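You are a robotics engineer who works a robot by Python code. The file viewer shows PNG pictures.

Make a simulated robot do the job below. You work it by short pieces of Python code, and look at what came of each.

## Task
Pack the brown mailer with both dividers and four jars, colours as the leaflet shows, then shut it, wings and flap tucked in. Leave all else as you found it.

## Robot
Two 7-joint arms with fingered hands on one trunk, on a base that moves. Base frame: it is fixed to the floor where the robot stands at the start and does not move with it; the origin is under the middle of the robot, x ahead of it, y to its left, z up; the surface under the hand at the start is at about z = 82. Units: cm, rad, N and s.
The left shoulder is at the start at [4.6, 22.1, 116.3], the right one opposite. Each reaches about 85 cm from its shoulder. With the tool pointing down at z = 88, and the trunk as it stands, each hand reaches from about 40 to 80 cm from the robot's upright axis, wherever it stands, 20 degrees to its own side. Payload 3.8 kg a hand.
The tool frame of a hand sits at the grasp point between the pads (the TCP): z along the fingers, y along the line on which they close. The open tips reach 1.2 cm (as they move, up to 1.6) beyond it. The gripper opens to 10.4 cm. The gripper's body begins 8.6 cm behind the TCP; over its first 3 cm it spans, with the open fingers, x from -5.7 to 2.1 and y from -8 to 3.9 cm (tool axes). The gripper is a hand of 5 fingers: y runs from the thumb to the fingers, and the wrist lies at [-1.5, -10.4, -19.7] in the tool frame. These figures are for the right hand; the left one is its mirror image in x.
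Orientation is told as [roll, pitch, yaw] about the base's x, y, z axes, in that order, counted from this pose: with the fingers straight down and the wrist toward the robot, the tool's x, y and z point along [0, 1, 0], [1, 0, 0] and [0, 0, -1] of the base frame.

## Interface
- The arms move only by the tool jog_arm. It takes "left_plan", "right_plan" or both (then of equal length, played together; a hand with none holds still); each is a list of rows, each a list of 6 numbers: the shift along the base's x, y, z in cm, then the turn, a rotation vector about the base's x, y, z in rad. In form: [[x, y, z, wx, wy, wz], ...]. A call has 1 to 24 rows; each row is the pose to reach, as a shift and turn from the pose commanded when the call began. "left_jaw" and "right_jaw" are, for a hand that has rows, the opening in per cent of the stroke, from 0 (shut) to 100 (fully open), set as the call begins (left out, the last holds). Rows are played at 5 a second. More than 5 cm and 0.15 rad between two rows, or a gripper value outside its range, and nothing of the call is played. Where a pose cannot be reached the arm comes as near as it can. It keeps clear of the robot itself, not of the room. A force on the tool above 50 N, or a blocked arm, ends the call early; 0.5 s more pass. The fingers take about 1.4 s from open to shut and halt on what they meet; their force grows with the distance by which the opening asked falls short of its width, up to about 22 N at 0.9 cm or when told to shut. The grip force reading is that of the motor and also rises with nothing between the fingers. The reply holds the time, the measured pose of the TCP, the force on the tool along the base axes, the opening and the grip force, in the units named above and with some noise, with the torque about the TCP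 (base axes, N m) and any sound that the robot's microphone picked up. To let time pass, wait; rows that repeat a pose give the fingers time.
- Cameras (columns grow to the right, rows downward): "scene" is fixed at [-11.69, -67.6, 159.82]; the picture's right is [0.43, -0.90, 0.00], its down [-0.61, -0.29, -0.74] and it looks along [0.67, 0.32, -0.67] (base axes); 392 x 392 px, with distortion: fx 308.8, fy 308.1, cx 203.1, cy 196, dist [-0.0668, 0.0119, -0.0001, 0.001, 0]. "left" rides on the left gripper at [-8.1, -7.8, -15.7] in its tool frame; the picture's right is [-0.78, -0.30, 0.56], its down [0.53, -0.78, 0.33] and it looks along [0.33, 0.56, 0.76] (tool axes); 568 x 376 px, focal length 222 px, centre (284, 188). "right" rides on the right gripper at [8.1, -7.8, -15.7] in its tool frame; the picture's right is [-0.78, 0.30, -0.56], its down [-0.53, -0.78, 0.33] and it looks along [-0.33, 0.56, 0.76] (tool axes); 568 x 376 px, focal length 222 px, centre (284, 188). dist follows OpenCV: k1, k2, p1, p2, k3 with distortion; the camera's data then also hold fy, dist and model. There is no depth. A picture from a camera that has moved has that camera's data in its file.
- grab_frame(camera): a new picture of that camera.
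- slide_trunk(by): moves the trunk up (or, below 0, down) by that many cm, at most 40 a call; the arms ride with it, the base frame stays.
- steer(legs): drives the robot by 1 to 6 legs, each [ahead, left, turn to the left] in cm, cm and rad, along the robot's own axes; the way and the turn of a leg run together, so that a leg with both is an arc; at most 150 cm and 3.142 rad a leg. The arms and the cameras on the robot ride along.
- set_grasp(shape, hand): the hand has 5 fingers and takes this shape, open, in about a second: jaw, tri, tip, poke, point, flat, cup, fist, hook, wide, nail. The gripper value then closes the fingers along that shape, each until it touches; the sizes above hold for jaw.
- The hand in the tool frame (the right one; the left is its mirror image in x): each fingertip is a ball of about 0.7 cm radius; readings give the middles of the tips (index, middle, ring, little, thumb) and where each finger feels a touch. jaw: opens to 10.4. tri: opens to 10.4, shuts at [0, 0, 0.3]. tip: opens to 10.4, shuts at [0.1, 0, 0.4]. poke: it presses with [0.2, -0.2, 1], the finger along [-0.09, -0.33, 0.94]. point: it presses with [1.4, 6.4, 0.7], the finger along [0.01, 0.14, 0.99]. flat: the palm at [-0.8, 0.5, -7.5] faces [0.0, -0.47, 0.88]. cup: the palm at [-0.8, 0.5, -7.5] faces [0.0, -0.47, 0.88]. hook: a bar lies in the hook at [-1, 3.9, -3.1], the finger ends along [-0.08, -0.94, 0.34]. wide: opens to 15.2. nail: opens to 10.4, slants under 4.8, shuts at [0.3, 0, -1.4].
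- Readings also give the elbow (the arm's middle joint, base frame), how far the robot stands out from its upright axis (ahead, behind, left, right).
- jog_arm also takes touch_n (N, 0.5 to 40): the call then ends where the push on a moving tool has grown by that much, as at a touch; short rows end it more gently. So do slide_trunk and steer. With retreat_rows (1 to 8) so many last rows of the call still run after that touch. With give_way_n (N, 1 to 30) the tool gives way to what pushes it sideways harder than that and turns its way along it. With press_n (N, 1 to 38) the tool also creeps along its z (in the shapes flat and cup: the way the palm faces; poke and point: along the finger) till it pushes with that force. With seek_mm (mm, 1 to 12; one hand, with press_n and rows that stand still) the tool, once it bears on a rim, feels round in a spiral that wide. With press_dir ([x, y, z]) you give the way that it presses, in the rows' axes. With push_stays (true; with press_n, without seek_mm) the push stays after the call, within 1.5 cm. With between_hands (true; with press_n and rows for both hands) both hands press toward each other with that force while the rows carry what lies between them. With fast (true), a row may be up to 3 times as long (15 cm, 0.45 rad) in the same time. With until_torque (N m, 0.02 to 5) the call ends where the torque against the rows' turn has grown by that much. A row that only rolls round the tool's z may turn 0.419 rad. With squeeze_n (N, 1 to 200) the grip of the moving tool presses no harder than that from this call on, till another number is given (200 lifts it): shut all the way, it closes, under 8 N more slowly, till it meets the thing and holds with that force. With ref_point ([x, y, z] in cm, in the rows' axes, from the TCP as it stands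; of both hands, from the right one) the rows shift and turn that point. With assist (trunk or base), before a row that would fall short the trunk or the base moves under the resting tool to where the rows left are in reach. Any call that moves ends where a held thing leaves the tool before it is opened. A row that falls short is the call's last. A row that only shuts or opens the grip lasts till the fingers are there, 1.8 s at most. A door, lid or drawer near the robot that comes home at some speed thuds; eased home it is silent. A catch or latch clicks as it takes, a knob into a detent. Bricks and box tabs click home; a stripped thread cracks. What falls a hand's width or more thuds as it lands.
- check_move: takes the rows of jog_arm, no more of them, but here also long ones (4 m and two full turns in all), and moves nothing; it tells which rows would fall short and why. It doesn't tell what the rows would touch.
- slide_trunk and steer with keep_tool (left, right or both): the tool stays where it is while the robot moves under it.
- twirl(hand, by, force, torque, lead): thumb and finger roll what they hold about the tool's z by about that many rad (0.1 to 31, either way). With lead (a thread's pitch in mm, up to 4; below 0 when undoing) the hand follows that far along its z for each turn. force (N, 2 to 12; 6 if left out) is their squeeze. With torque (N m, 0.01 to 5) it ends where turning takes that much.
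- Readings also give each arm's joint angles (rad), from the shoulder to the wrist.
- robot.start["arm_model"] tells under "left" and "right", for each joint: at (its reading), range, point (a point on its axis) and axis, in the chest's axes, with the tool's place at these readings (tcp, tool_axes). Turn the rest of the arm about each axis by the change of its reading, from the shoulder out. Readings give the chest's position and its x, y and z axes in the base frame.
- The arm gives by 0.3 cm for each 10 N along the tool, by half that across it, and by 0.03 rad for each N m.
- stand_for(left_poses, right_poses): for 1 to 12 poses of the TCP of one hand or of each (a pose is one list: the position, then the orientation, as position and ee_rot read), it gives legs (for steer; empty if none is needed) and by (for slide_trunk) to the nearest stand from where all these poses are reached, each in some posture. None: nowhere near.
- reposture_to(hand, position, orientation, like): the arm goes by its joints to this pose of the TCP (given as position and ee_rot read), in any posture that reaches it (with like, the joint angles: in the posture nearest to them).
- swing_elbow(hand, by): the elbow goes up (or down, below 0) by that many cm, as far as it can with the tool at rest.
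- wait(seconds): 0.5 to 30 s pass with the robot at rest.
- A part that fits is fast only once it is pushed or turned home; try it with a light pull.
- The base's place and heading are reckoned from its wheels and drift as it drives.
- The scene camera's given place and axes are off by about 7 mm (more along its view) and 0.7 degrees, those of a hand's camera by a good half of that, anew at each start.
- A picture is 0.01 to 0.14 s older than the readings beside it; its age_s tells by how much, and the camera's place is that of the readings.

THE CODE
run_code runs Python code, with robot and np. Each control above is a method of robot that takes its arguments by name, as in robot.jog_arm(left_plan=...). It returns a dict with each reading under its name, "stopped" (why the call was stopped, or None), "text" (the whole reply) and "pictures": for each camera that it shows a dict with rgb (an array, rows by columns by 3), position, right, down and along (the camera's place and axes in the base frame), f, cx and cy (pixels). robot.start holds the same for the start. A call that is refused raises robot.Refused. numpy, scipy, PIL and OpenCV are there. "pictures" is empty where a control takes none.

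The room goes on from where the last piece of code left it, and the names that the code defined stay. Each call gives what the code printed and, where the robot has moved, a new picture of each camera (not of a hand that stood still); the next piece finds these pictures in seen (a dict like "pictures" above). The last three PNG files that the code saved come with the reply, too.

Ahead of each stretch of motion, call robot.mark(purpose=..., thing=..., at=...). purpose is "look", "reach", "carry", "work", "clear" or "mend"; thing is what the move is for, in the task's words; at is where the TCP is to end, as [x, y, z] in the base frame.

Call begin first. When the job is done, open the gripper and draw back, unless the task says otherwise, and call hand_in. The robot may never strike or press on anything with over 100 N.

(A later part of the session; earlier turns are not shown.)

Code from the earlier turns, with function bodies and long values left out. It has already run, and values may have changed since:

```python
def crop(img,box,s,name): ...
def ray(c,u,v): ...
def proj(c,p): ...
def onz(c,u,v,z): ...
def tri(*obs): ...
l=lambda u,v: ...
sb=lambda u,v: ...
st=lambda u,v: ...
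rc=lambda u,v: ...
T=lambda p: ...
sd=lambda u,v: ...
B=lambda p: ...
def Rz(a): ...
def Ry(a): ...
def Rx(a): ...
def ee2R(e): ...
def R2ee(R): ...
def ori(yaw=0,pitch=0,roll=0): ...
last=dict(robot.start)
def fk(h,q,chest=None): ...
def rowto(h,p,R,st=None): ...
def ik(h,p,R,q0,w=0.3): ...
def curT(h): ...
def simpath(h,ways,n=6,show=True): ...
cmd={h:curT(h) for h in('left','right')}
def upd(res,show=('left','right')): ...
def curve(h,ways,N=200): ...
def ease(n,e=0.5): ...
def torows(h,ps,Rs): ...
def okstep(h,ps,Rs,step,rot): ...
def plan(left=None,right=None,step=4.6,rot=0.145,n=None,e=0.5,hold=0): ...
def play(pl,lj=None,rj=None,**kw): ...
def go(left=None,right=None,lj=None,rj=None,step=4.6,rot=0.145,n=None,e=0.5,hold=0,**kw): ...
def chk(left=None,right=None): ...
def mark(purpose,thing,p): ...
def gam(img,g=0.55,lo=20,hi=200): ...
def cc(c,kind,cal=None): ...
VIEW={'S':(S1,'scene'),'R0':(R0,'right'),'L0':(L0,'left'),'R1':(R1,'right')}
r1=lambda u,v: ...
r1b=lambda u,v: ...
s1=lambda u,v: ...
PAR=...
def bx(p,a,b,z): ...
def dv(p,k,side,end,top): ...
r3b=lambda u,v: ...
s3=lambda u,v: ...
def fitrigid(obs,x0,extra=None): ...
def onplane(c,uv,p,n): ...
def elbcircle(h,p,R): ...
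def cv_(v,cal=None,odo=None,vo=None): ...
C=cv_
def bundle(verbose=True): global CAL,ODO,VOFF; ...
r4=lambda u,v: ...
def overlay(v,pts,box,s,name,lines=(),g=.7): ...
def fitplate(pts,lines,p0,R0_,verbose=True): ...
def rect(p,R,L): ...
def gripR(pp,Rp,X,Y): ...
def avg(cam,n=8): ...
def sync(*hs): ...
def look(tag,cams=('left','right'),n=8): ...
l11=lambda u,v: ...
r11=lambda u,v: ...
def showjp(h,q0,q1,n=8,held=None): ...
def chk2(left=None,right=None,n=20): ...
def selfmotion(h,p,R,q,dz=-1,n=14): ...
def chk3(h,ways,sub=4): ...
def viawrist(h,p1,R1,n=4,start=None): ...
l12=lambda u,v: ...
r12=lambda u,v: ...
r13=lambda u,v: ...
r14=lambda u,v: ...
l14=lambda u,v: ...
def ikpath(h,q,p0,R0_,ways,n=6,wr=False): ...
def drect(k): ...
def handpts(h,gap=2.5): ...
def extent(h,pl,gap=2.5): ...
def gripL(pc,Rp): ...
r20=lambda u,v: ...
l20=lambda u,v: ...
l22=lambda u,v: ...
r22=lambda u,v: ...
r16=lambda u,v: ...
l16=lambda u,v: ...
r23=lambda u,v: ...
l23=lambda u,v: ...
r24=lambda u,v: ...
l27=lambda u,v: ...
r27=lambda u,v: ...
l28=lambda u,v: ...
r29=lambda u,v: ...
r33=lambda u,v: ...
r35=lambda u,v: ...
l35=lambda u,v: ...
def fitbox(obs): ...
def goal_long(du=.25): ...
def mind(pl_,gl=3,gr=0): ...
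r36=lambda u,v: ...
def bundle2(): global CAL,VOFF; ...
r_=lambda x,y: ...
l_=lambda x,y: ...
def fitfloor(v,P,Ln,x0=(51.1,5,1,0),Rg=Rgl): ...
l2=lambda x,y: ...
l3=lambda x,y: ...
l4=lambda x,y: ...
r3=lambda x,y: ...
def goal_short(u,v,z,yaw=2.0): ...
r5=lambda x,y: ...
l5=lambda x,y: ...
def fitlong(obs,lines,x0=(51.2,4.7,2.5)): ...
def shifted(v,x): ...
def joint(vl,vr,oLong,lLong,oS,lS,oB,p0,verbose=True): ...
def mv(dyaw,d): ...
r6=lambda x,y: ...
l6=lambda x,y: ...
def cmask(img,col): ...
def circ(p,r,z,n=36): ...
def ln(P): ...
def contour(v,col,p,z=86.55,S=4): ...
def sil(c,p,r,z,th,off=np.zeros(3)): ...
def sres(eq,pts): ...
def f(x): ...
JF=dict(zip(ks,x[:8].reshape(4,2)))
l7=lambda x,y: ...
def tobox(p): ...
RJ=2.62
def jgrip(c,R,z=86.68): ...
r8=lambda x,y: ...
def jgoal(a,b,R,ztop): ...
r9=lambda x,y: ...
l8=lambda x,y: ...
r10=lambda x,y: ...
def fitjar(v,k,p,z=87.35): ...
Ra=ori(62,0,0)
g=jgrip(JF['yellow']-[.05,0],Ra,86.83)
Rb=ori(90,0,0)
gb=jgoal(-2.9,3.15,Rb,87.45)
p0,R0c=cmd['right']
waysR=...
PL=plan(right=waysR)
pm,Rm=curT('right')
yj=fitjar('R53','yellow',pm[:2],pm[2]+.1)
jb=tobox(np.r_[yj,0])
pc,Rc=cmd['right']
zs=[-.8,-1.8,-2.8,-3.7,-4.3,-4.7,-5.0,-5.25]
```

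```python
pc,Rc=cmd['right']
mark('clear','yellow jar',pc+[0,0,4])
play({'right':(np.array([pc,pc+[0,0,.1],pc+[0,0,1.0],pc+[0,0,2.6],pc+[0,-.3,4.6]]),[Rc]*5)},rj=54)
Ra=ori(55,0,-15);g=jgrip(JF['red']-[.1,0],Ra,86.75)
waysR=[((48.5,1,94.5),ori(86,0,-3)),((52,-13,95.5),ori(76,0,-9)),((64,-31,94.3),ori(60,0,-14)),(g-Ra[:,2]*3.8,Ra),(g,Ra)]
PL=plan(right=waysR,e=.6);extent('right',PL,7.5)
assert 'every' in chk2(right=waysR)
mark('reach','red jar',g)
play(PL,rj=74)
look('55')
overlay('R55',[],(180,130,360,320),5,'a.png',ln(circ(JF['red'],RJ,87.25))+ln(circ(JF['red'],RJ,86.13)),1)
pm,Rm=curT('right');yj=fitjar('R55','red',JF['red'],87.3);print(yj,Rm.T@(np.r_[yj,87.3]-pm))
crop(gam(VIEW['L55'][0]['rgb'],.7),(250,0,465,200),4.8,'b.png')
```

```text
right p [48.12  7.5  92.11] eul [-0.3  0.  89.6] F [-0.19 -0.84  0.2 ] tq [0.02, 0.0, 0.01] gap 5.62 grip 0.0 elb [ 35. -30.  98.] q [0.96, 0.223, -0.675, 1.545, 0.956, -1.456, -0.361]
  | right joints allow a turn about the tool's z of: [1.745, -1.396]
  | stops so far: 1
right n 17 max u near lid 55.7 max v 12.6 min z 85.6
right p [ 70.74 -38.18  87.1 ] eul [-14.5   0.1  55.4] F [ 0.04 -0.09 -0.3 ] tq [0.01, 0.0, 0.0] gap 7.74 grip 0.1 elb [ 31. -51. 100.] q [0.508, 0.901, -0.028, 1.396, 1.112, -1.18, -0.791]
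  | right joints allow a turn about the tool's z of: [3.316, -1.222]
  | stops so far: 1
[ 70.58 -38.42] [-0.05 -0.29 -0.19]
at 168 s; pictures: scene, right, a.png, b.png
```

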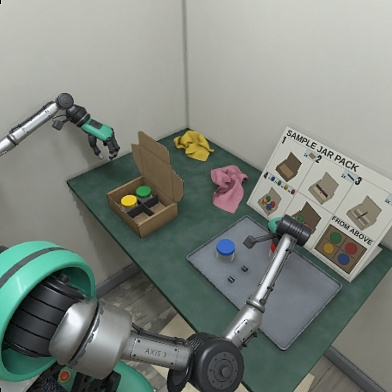

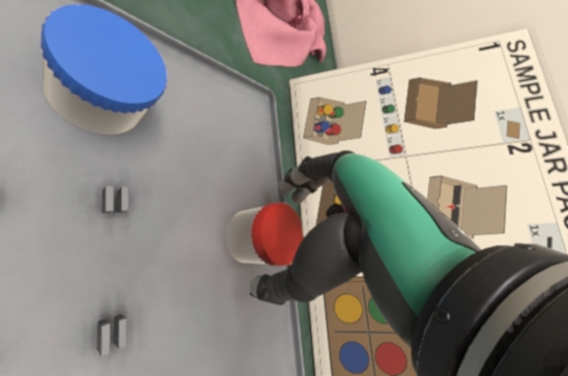

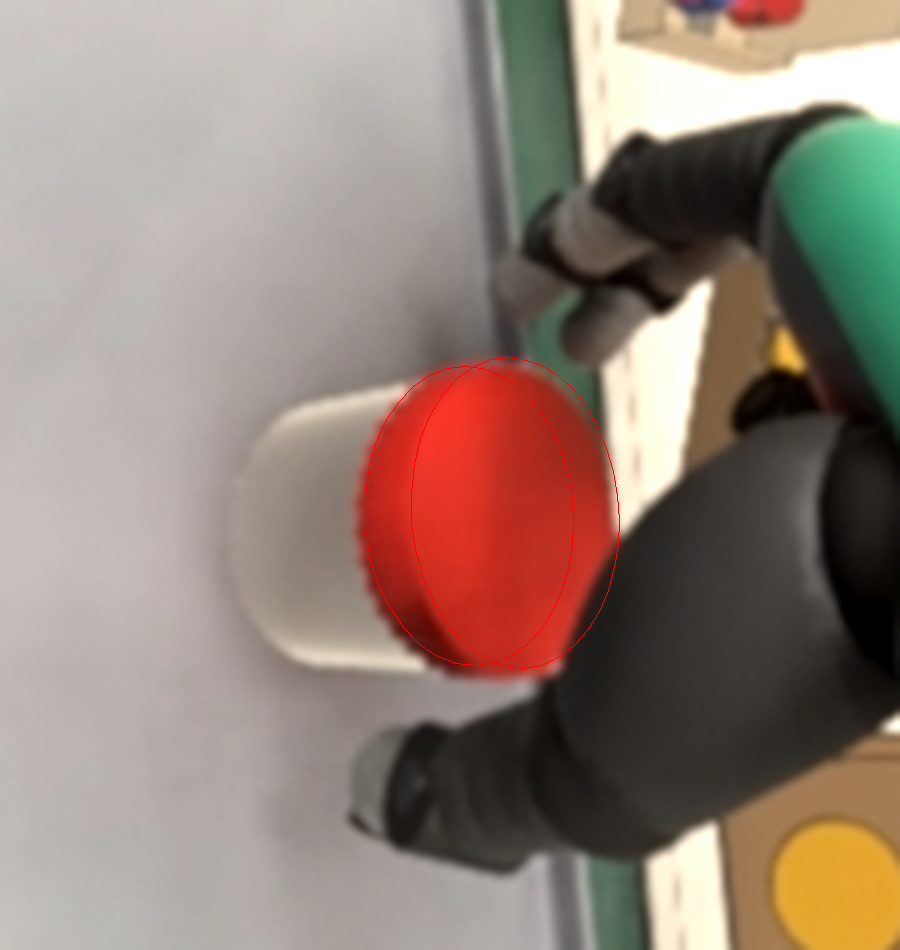

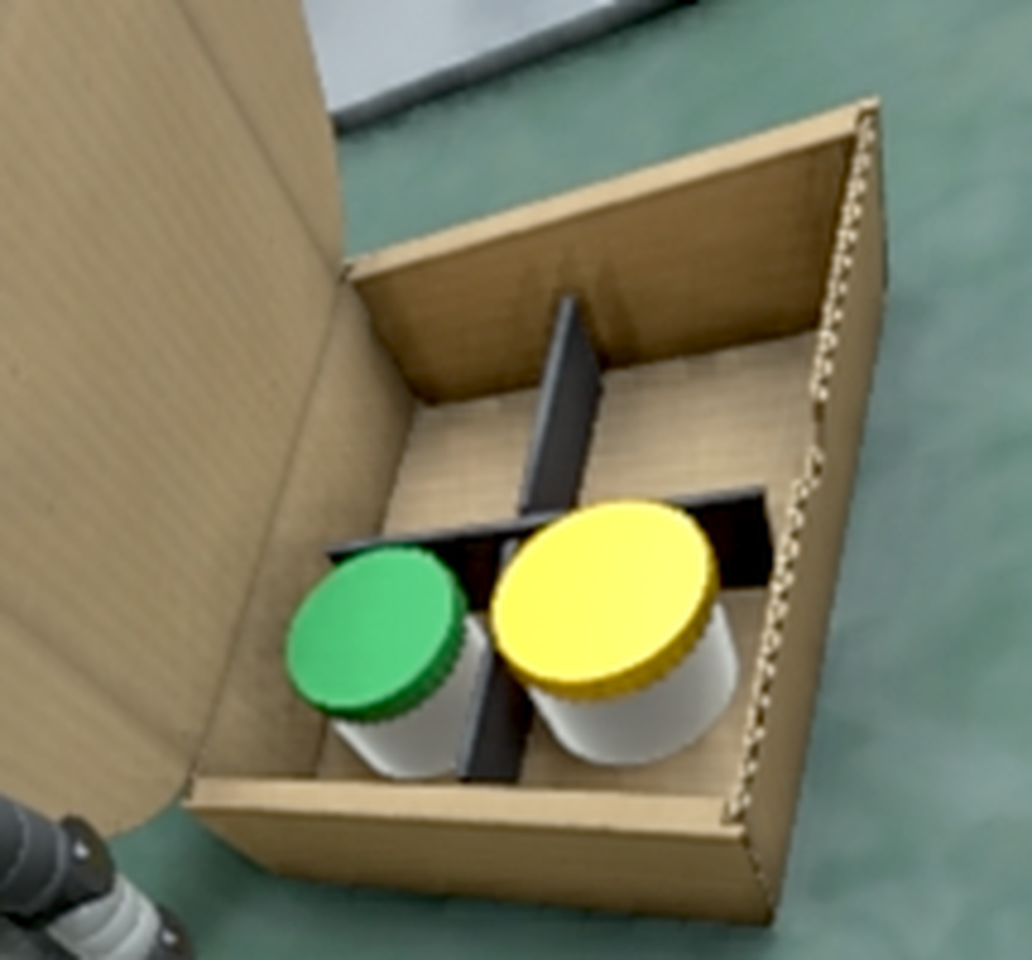

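```python
go(right=[cmd['right']],n=1,rj=0,squeeze_n=8)
assert 4.3<last['right_finger_gap']<5.3
jin=np.array([-0.05,-.08,-.2]);Rb=ori(100,0,-15);gb=jgoal(3.4,-3.75,Rb,87.45);print(gb)
p0,R0c=cmd['right']
waysR=[(p0+[0,0,3.5],R0c),((67,-36,94.5),ori(59,0,-15)),((55,-21,96),ori(80,0,-15)),((53,-8,95.2),ori(96,0,-15)),((53.7,-.5,94.4),Rb),(gb+[0,0,4.9],Rb)]
PL=plan(right=waysR);extent('right',PL,5);print(PL['right'][0])
assert 'every' in chk2(right=waysR)
```

```text
right p [ 70.71 -38.18  87.13] eul [-14.6   0.1  55.4] F [-0.46 -0.2  -0.3 ] tq [0.05, 0.0, 0.0] gap 4.66 grip 8.0 elb [ 31. -51. 100.] q [0.506, 0.901, -0.028, 1.398, 1.11, -1.178, -0.789]
  | left_mean force: [-0.27, 0.07, 0.11]
  | right_mean force: [-0.07, -0.15, -0.05]
  | right_touch: [[0.79, 2.35, 0.47], [-0.8, 2.45, 0.34], -, -, [-0.12, -2.87, 0.22]]
  | right joints allow a turn about the tool's z of: [3.316, -1.222]
  | stops so far: 1
[54.41  1.4  87.24]
right n 16 max u near lid 57.8 max v 7.0 min z 87.7
[[ 70.49 -38.29  89.08]
 [ 70.37 -38.22  91.22]
 [ 68.6  -37.13  93.55]
 [ 66.28 -35.41  94.68]
 [ 63.73 -33.15  95.17]
 [ 60.81 -30.22  95.56]
 [ 57.98 -26.78  95.84]
 [ 55.77 -23.08  95.98]
 [ 54.58 -19.35  95.98]
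 [ 53.73 -15.37  95.78]
 [ 53.17 -11.4   95.48]
 [ 53.    -7.76  95.18]
 [ 53.19  -4.32  94.95]
 [ 53.53  -1.5   94.62]
 [ 53.92   0.3   93.83]
 [ 54.41   1.4   92.14]]
at 169 s; pictures: scene, right
```

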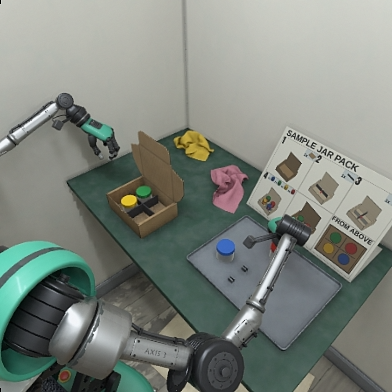

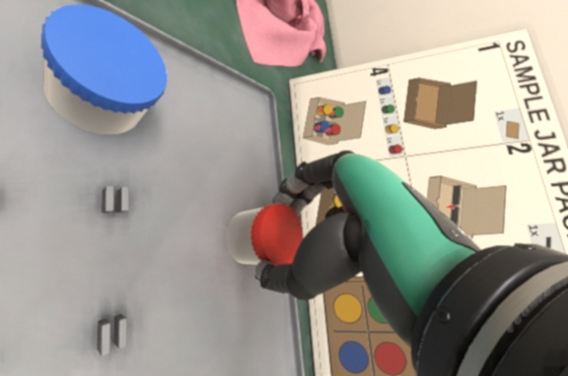

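```python
mark('carry','red jar',gb)
play(PL)
look('56')
crop(gam(VIEW['R56'][0]['rgb'],.8),(100,60,400,346),3.3,'a.png')
crop(gam(VIEW['L56'][0]['rgb'],.7),(250,0,465,200),4.8,'b.png')
pm,Rm=curT('right');yj=fitjar('R56','red',pm[:2],pm[2]+.2);print(tobox(np.r_[yj,0]))
for k,ab in(('green',(3.5,3.5)),('yellow',(-3.2,3))): print(k,tobox(np.r_[fitjar('R56',k,bx(PAR,*ab,0)[:2],87.45),0]))
```

```text
right p [54.51  1.42 92.2 ] eul [-14.6  -0.1 100.1] F [ 0.3 -0.2 -0.5] tq [0.04, -0.04, 0.01] gap 4.62 grip 8.4 elb [ 36. -35.  99.] q [0.937, 0.405, -0.627, 1.597, 1.035, -1.381, -0.735]
  | right_touch: [[0.76, 2.28, 0.43], [-0.81, 2.31, 0.46], -, -, [-0.04, -2.88, 0.35]]
  | right joints allow a turn about the tool's z of: [2.618, -2.443]
  | stops so far: 1
[ 3.31 -3.89  0.  ]
green [3.24 3.51 0.  ]
yellow [-3.09  2.92  0.  ]
at 173 s; pictures: scene, right, a.png, b.png
```

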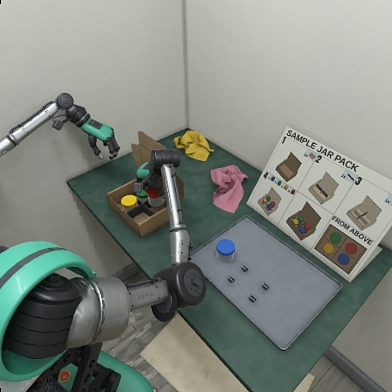

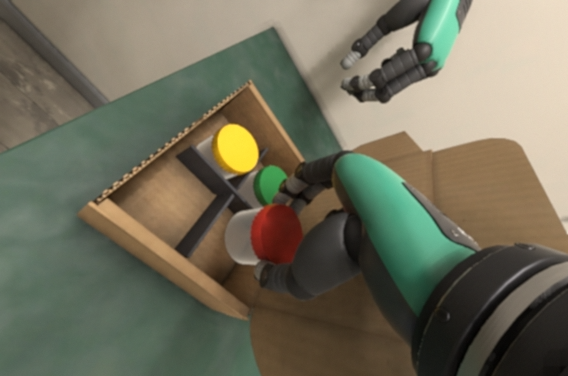

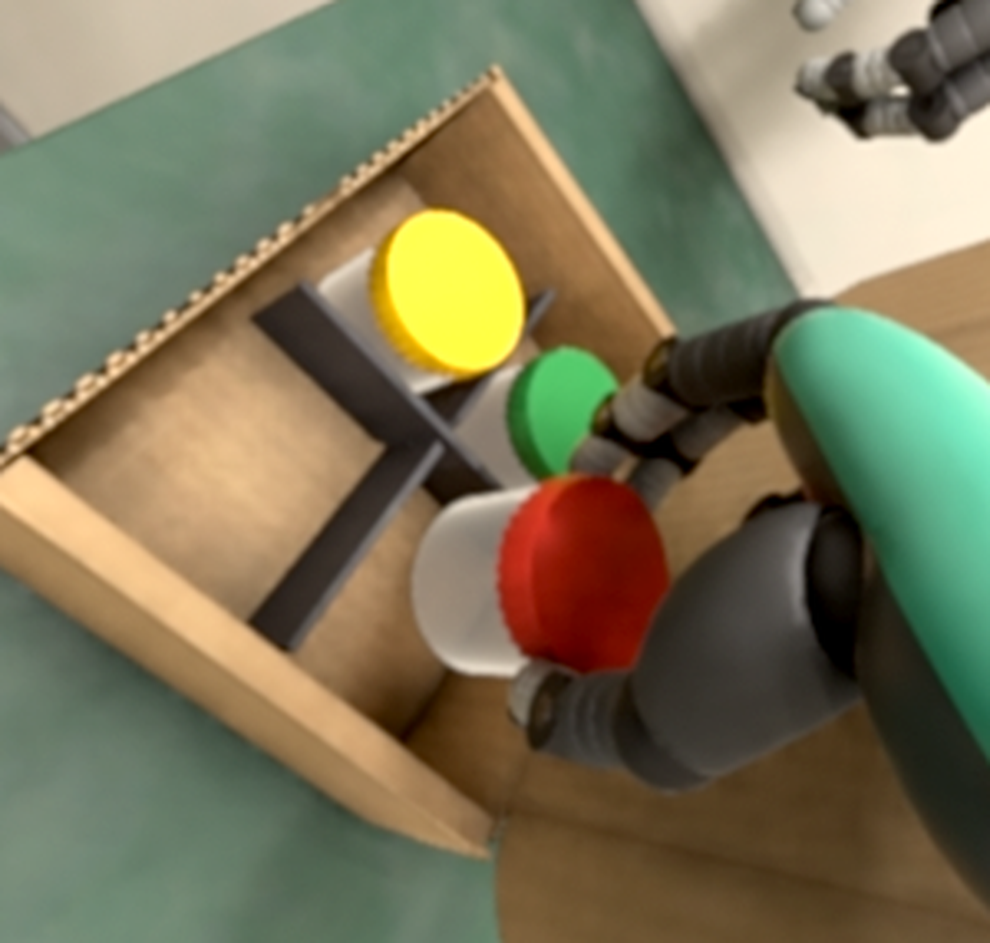

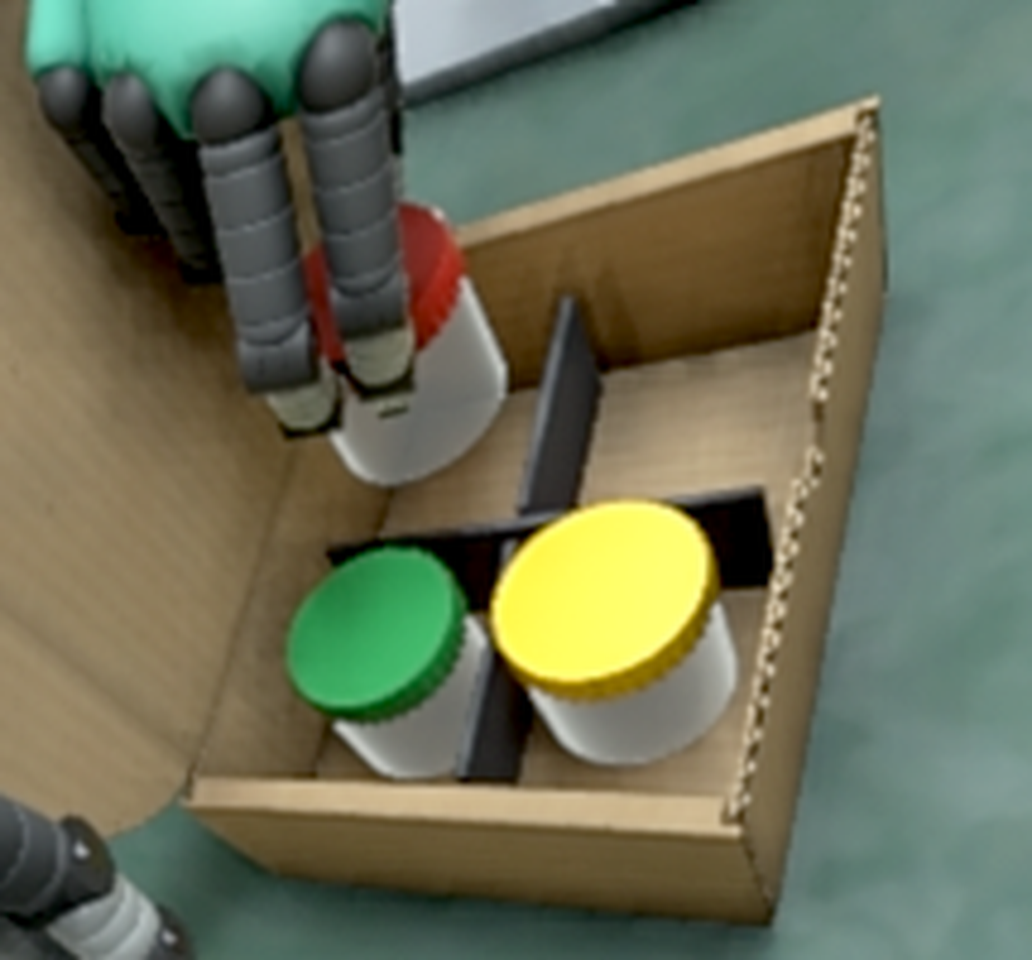

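```python
r11=lambda x,y:(100+x/3.3,60+y/3.3)
o={}
for nm,uv,z in(('Sfront',(308,283),85.92),('S',(480,472),85.92),('L1',(440,450),85.92),('L2',(293,648),85.92),('FLt',(497,63),88.25),('wall in',(24,455),88.25),('wall in2',(398,738),88.25)):
    o[nm]=tobox(onz(C('R56'),*r11(*uv),z));print(nm,o[nm])
da=float(np.clip((o['L1'][0]+o['L2'][0])/2+.15+2.6+.35-3.31,0,.2));print(da)
pc,Rc=cmd['right']
zs=[-.8,-1.8,-2.8,-3.7,-4.3,-4.7,-5.0,-5.25]
play({'right':(np.array([pc+[da,.15,z] for z in zs]),[Rc]*len(zs))},touch_n=2)
look('57')
crop(gam(VIEW['R57'][0]['rgb'],.8),(100,60,400,346),3.3,'a.png')
crop(gam(VIEW['L57'][0]['rgb'],.7),(250,0,465,200),4.8,'b.png')
```

```text
Sfront [-6.19 -0.27 85.92]
S [ 1.84 -0.39 85.92]
L1 [ 0.21 -0.93 85.92]
L2 [ 0.24 -8.3  85.92]
FLt [-7.69 10.24 88.25]
wall in [-7.36 -9.09 88.25]
wall in2 [ 3.01 -9.03 88.25]
0.018551441814072422
right p [54.53  1.61 87.43] eul [-14.7  -0.2 100.1] F [0.87 0.26 0.6 ] tq [0.04, -0.01, -0.01] gap 4.62 grip 7.6 elb [ 35. -35.  98.] q [0.864, 0.403, -0.651, 1.553, 1.005, -1.283, -0.791]
  | right_touch: [[0.83, 2.28, 0.4], [-0.91, 2.39, 0.35], -, -, [-0.1, -2.86, 0.34]]
  | right joints allow a turn about the tool's z of: [2.618, -2.269]
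  | stops so far: 1
  | stopped in row 8 (right hand): the force on the tool changed by as much as was asked; the commanded pose now lies on the row's line, as far along as the tool got
STOPPED stopped in row 8 (right hand): the force on the tool changed by as much as was asked; the commanded pose now lies on the row's line, as far along as the tool got
at 176 s; pictures: scene, right, a.png, b.png
```

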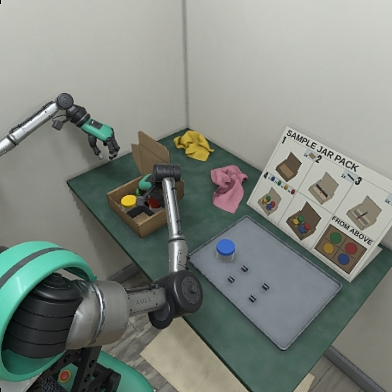

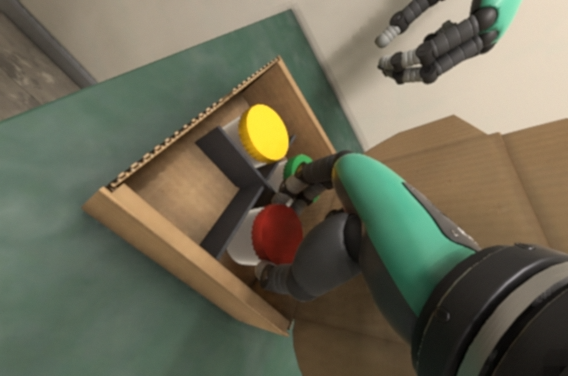

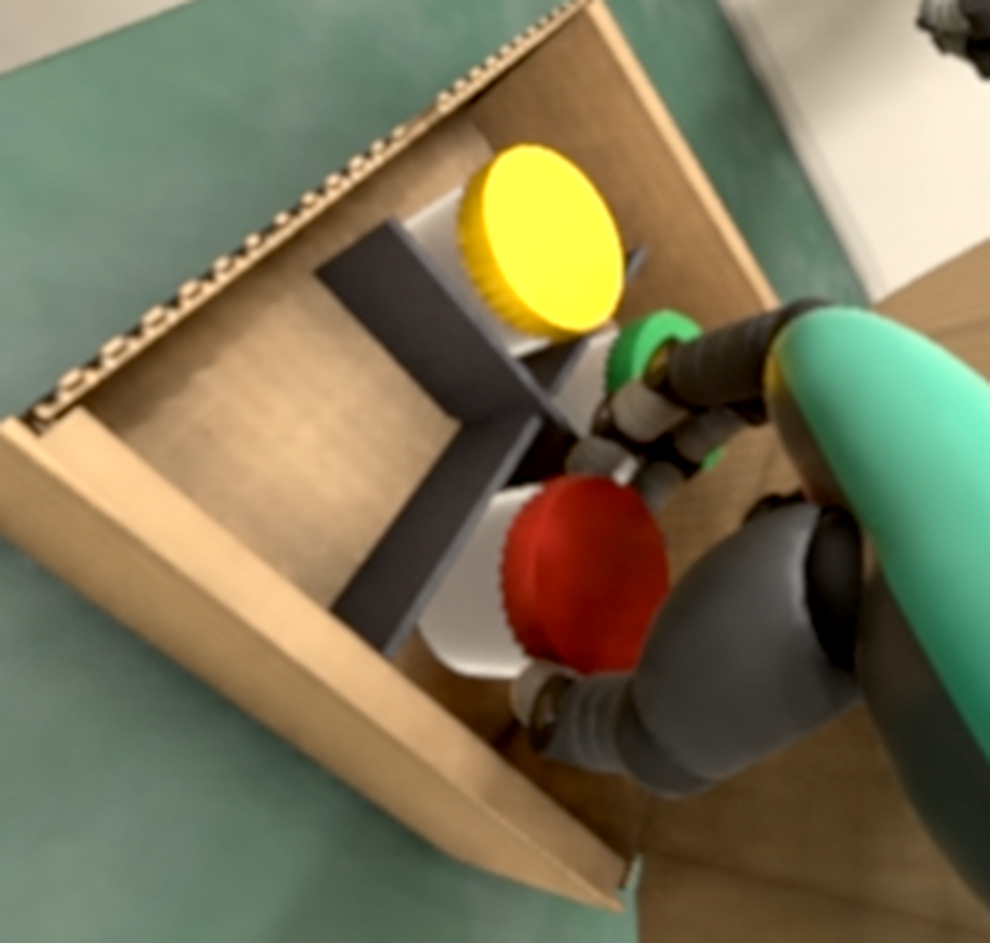

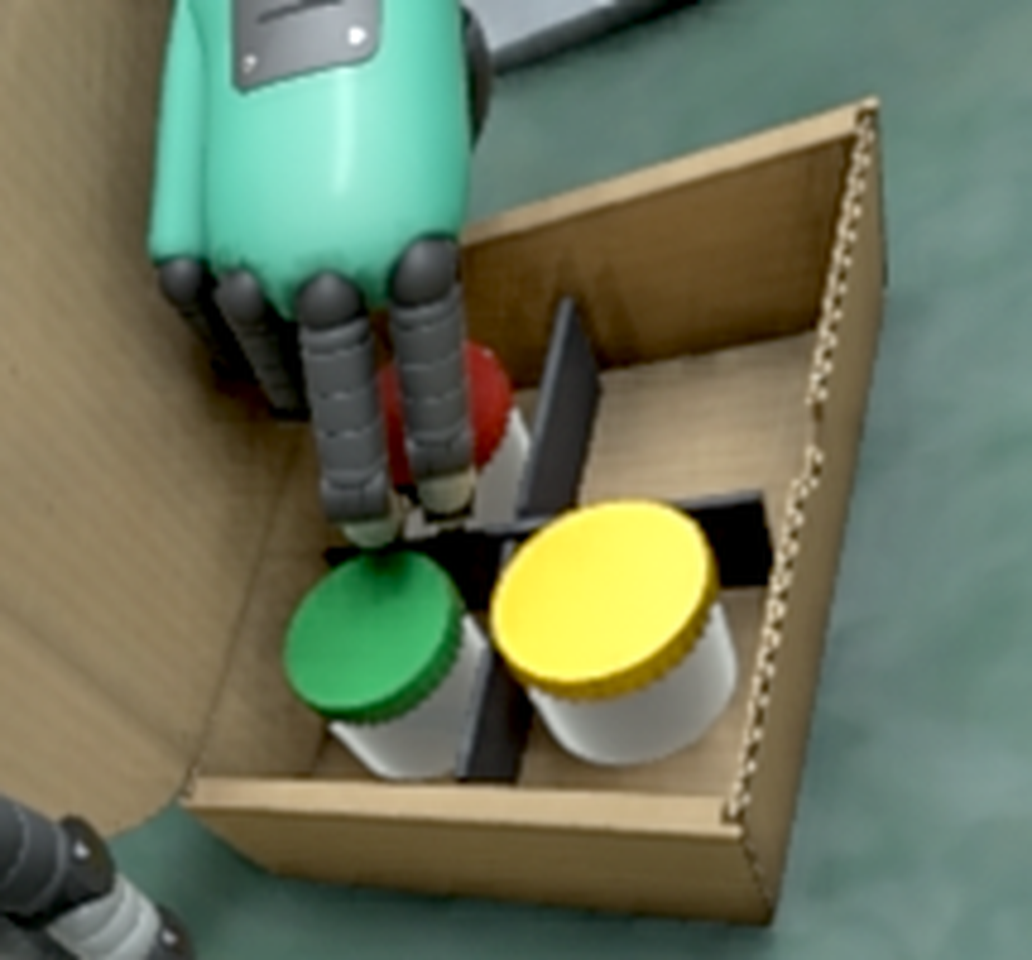

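```python
pc,Rc=cmd['right']
mark('clear','red jar',pc+[0,0,4])
play({'right':(np.array([pc+[0,-.05,0],pc+[0,-.05,.1],pc+[0,0,1.0],pc+[-.1,0,2.6],pc+[-.4,-.3,4.6]]),[Rc]*5)},rj=52)
Ra=ori(35,0,0);g=jgrip(JF['blue']-[.1,0],Ra,86.83)
waysR=[((52.3,-5,94.5),ori(90,0,-14)),((52,-15,95),ori(68,0,-9)),((57,-25.5,93.5),ori(44,0,-2)),(g-Ra[:,2]*3.5,Ra),(g,Ra)]
PL=plan(right=waysR,e=.6);extent('right',PL,7.5)
print(ikpath('right',np.array(last['right_joint angles']),*cmd['right'],waysR+[(g+[0,0,8],Ra),(bx(PAR,-2.9,-3.3,95),ori(45)),(bx(PAR,-2.9,-3.3,87.4),ori(45))]),chk2(right=waysR))
look('58')
crop(gam(VIEW['R58'][0]['rgb'],.8),(70,60,370,346),3.3,'a.png')
crop(gam(VIEW['L58'][0]['rgb'],.7),(250,0,465,200),4.8,'b.png')
```

```text
right p [53.99  1.4  91.97] eul [-14.6  -0.1 100.1] F [-0.74 -1.08 -0.6 ] tq [0.0, -0.01, 0.02] gap 5.39 grip 0.1 elb [ 36. -35.  99.] q [0.923, 0.412, -0.628, 1.616, 1.03, -1.377, -0.726]
  | right joints allow a turn about the tool's z of: [2.618, -2.443]
  | stops so far: 1
right n 13 max u near lid 57.1 max v 6.2 min z 86.0
(array([ 0.71,  0.36, -0.71,  1.89,  0.42, -1.47,  0.45]), {'err': np.float64(0.0), 'tr': np.float64(8.1), 'ev': -33, 'ez': 94, 'j6': np.float64(1.3), 'mg': np.float64(0.35)}) every row is in reach
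at 178 s; pictures: scene, right, a.png, b.png
```

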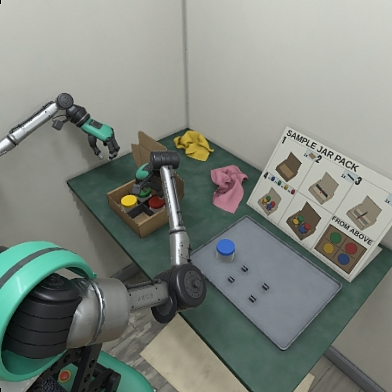

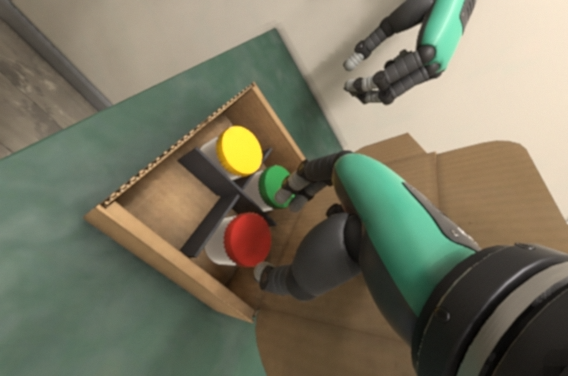

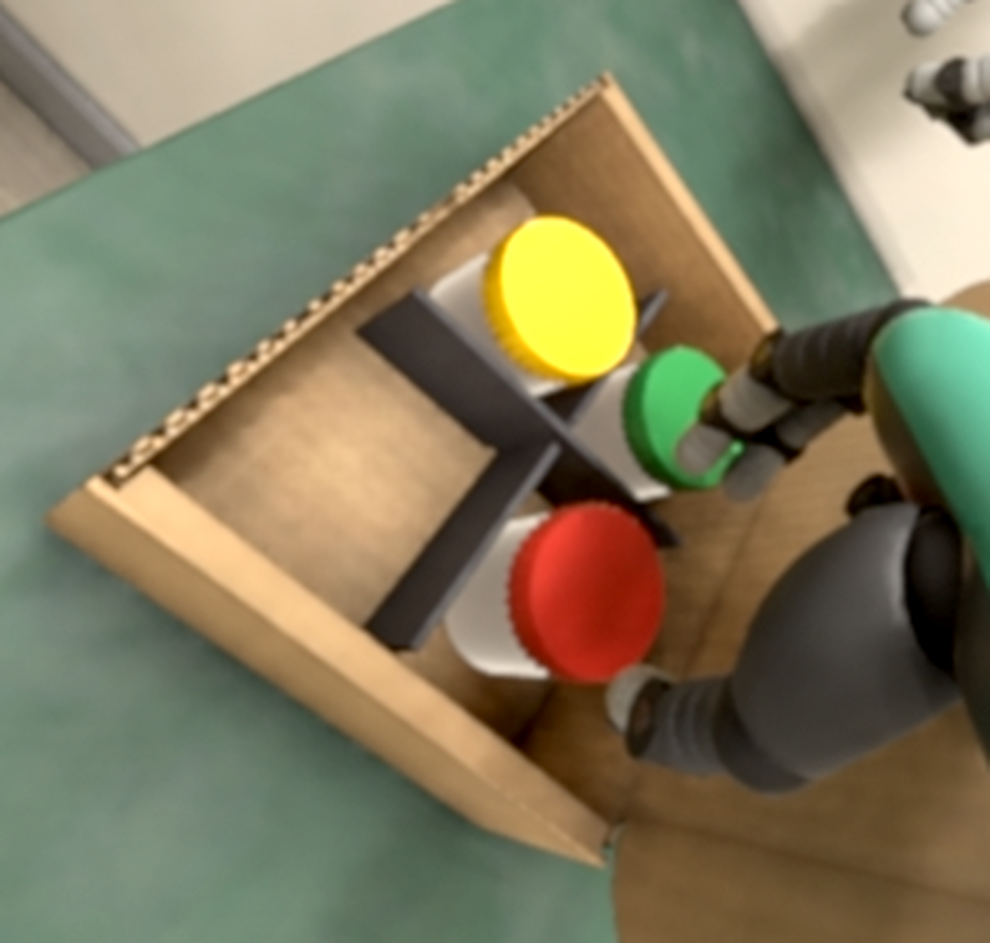

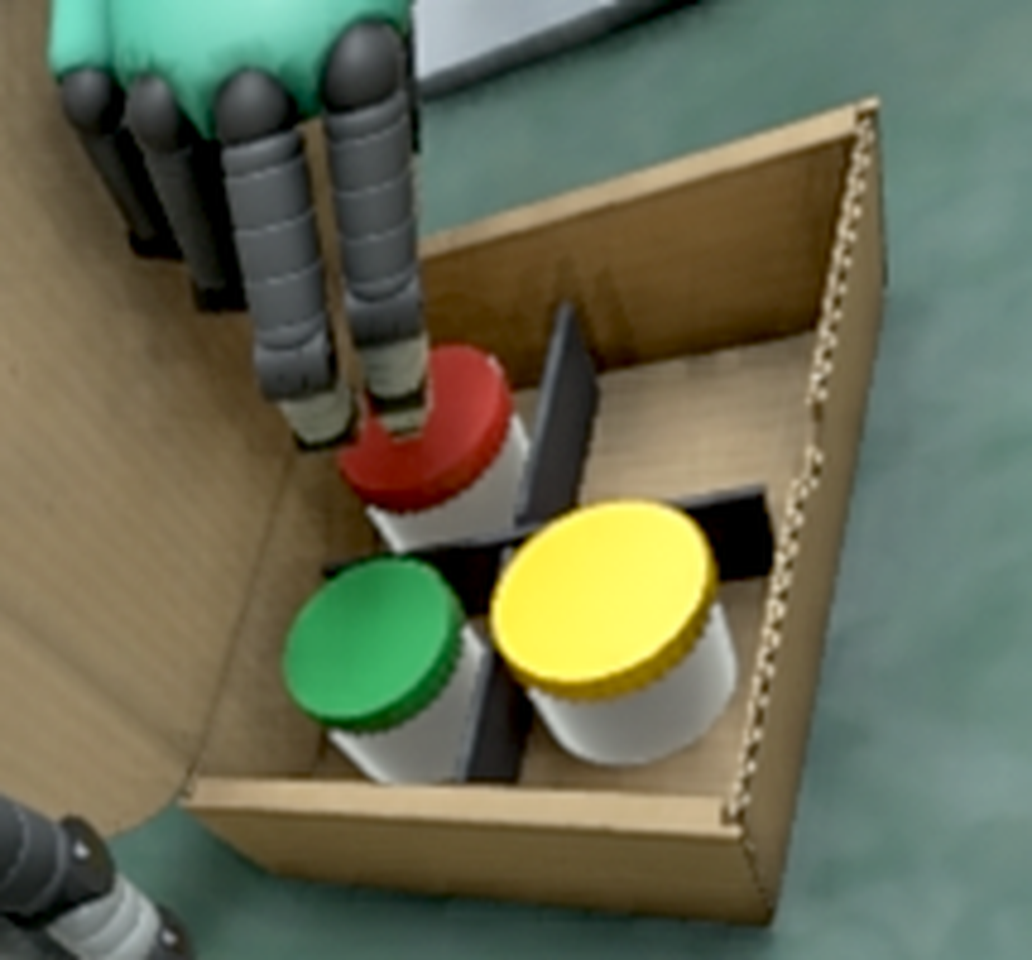

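```python
r12=lambda x,y:(70+x/3.3,60+y/3.3)
for nm,uv,z in(('Sfront',(420,289),85.92),('Sback',(681,542),85.92),('Lright',(416,648),85.92),('Lleft',(665,293),85.92),('FLt',(608,70),88.25),('FRt',(84,485),88.25),('BRt',(604,866),88.25),('wall in',(152,465),88.25),('wall in2',(520,745),88.25),('Lwall in',(760,325),88.25)):
    print(nm,tobox(onz(C('R58'),*r12(*uv),z)))
for nm,uv,z in(('Sfront',(760,488),85.92),('Sback',(322,571),85.92),('Lright',(566,304),85.92),('FRt',(878,95),88.25),('FLt',(738,832),88.25)):
    print(nm,tobox(onz(C('L58'),*l8(*uv),z)))
for k,ab in(('green',(3.5,3.7)),('yellow',(-3.2,3)),('red',(3.4,-3.7))): print(k,tobox(np.r_[fitjar('R58',k,bx(PAR,*ab,0)[:2],87.45),0]),tobox(np.r_[fitjar('L58',k,bx(PAR,*ab,0)[:2],87.45),0]))
mark('reach','blue jar',g)
play(PL,rj=74)
look('59')
overlay('R59',[],(180,130,360,320),5,'a.png',ln(circ(JF['blue'],RJ,87.25))+ln(circ(JF['blue'],RJ,86.13)),1)
pm,Rm=curT('right');yj=fitjar('R59','blue',JF['blue'],87.3);print(yj,Rm.T@(np.r_[yj,87.3]-pm))
crop(gam(VIEW['L59'][0]['rgb'],.7),(250,0,465,200),4.8,'b.png')
```

```text
Sfront [-6.18 -0.3  85.92]
Sback [ 6.42  0.55 85.92]
Lright [ 0.3  -8.01 85.92]
Lleft [ 0.05  8.09 85.92]
FLt [-7.59 10.13 88.25]
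FRt [-7.71 -9.93 88.25]
BRt [ 7.34 -9.99 88.25]
wall in [-7.24 -8.98 88.25]
wall in2 [ 3.13 -8.91 88.25]
Lwall in [ 3.24  8.95 88.25]
Sfront [-6.06 -0.44 85.92]
Sback [ 6.56  0.7  85.92]
Lright [ 0.42 -8.15 85.92]
FRt [ -7.55 -10.    88.25]
FLt [-7.46 10.06 88.25]
green [3.19 3.66 0.  ] [3.41 4.11 0.  ]
yellow [-3.03  2.91  0.  ] [-2.95  3.15  0.  ]
red [ 3.53 -3.77  0.  ] [ 3.48 -3.31  0.  ]
right p [ 58.52 -27.95  86.94] eul [ 0.  -0.1 35.3] F [ 0.25 -0.33  0.3 ] tq [0.0, -0.01, -0.01] gap 7.69 grip 0.1 elb [ 25. -53.  97.] q [0.188, 0.857, 0.051, 1.957, 0.883, -1.272, 0.063]
  | right joints allow a turn about the tool's z of: [1.396, -3.142]
  | stops so far: 1
[ 58.7  -27.75] [ 0.06  0.26 -0.36]
at 182 s; pictures: scene, right, a.png, b.png
```

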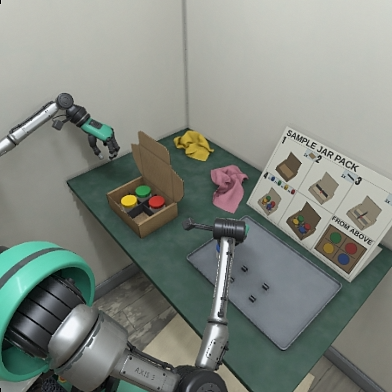

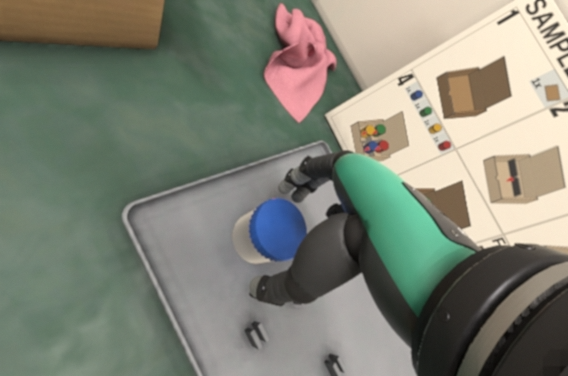

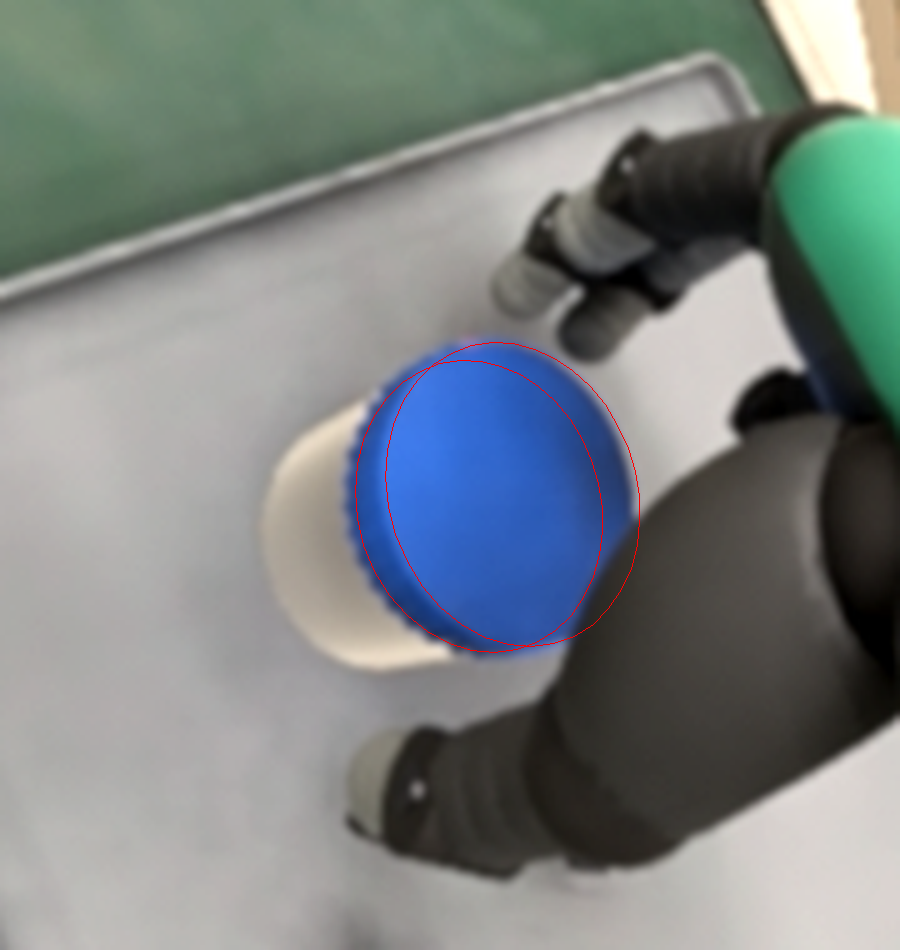

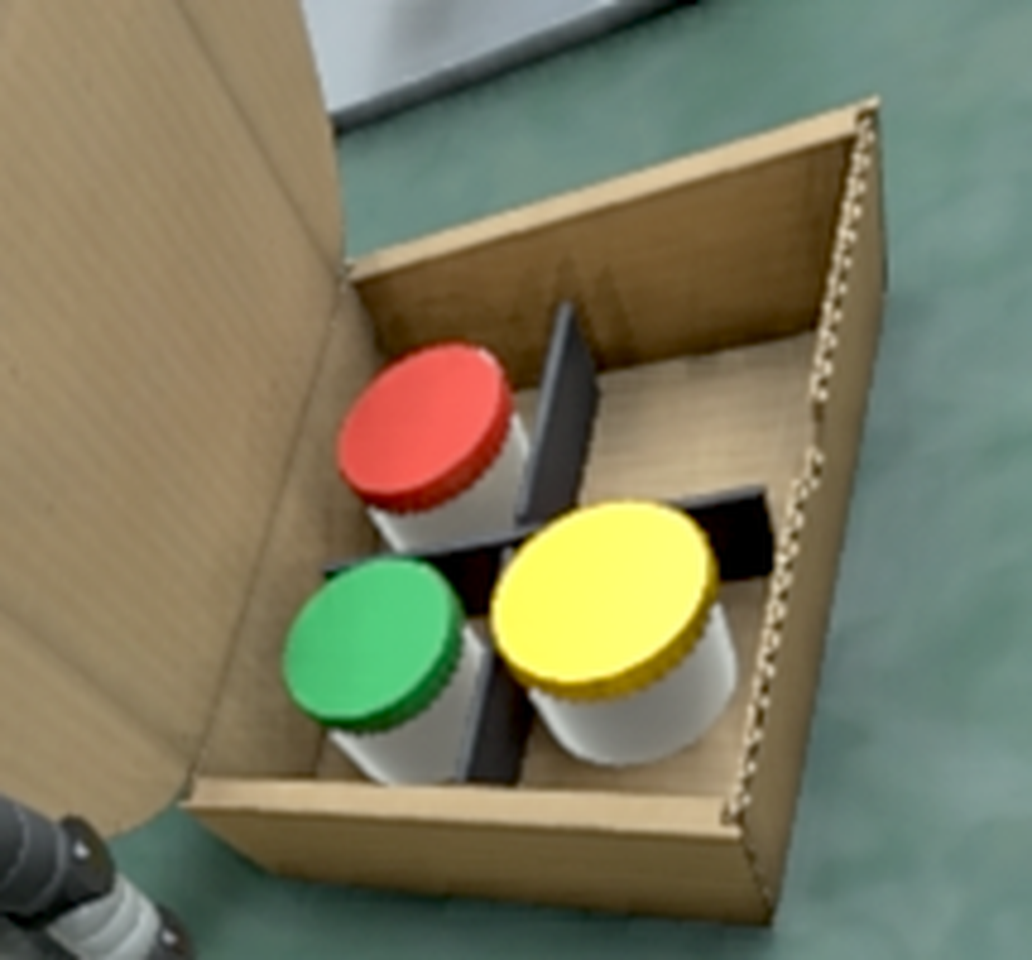

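```python
pc,Rc=cmd['right']
go(right=[(pc+[.12,.15,.25],Rc)],n=1,hold=2,rj=0,squeeze_n=8)
if last['right_grip_force']<5: go(right=[cmd['right']],n=1,rj=0)
assert 4.3<last['right_finger_gap']<5.3
pm,Rm=curT('right');print(pm)
jin=np.array([0.0,-.05,pm[2]-87.3]);Rb=ori(48,0,0);gb=jgoal(-2.95,-3.4,Rb,87.45);print(gb)
p0,R0c=cmd['right']
waysR=[(p0+[0,0,3.5],R0c),((56.5,-25,94),ori(37)),((50.5,-13,95.5),ori(43)),((48.3,-1,94.6),Rb),(gb+[0,0,4.9],Rb)]
PL=plan(right=waysR);extent('right',PL,5);print(PL['right'][0])
assert 'every' in chk2(right=waysR)
mark('carry','blue jar',gb)
play(PL)
look('60')
crop(gam(VIEW['R60'][0]['rgb'],.8),(120,60,420,346),3.3,'a.png')
crop(gam(VIEW['L60'][0]['rgb'],.7),(250,0,465,200),4.8,'b.png')
pm,Rm=curT('right');yj=fitjar('R60','blue',pm[:2],pm[2]+.1);print(tobox(np.r_[yj,0]))
```

```text
right p [ 58.88 -27.79  87.31] eul [ 0.  -0.1 35.3] F [-0.49  0.12  1.  ] tq [-0.02, -0.02, 0.01] gap 5.03 grip 1.3 elb [ 25. -53.  97.] q [0.201, 0.857, 0.042, 1.957, 0.883, -1.279, 0.068]
  | left_mean force: [0.15, -0.28, 0.03]
  | right_mean force: [-0.04, 0.19, 0.11]
  | right_touch: [[0.69, 2.5, 0.44], [-0.82, 2.5, 0.39], -, -, [-0.06, -2.69, 0.24]]
  | right joints allow a turn about the tool's z of: [1.396, -3.142]
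  | stops so far: 1
right p [ 58.88 -27.8   87.31] eul [ 0.  -0.1 35.3] F [ 0.05 -0.63  0.6 ] tq [-0.01, -0.02, 0.01] gap 4.7 grip 8.0 elb [ 25. -53.  97.] q [0.201, 0.857, 0.042, 1.957, 0.883, -1.279, 0.068]
  | left_mean force: [-0.04, -0.2, 0.2]
  | right_mean force: [0.24, -0.37, -0.09]
  | right_touch: [[0.69, 2.53, 0.39], [-0.74, 2.57, 0.45], -, -, [-0.13, -2.62, 0.34]]
  | right joints allow a turn about the tool's z of: [1.396, -3.142]
  | stops so far: 1
[ 58.88 -27.8   87.31]
[48.1   1.55 87.46]
right n 11 max u near lid 54.8 max v 6.6 min z 88.4
[[ 58.74 -27.64  89.65]
 [ 58.41 -27.28  92.06]
 [ 56.42 -24.89  94.04]
 [ 54.47 -21.84  94.76]
 [ 52.4  -17.95  95.27]
 [ 50.73 -13.78  95.49]
 [ 49.69  -9.63  95.44]
 [ 48.92  -5.59  95.19]
 [ 48.44  -2.27  94.81]
 [ 48.2    0.05  94.01]
 [ 48.1    1.55  92.36]]
right p [48.11  1.48 92.25] eul [ 0.1  0.3 48.2] F [-0.25  0.33 -1.  ] tq [-0.02, 0.0, 0.02] gap 4.61 grip 7.9 elb [ 34. -35.  96.] q [0.82, 0.374, -0.693, 1.918, 0.538, -1.562, 0.426]
  | right_touch: [[0.72, 2.56, 0.43], [-0.74, 2.51, 0.41], -, -, [-0.12, -2.68, 0.29]]
  | right joints allow a turn about the tool's z of: [0.873, -3.316]
  | stops so far: 1
[-2.96 -3.45  0.  ]
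at 186 s; pictures: scene, right, a.png, b.png
```

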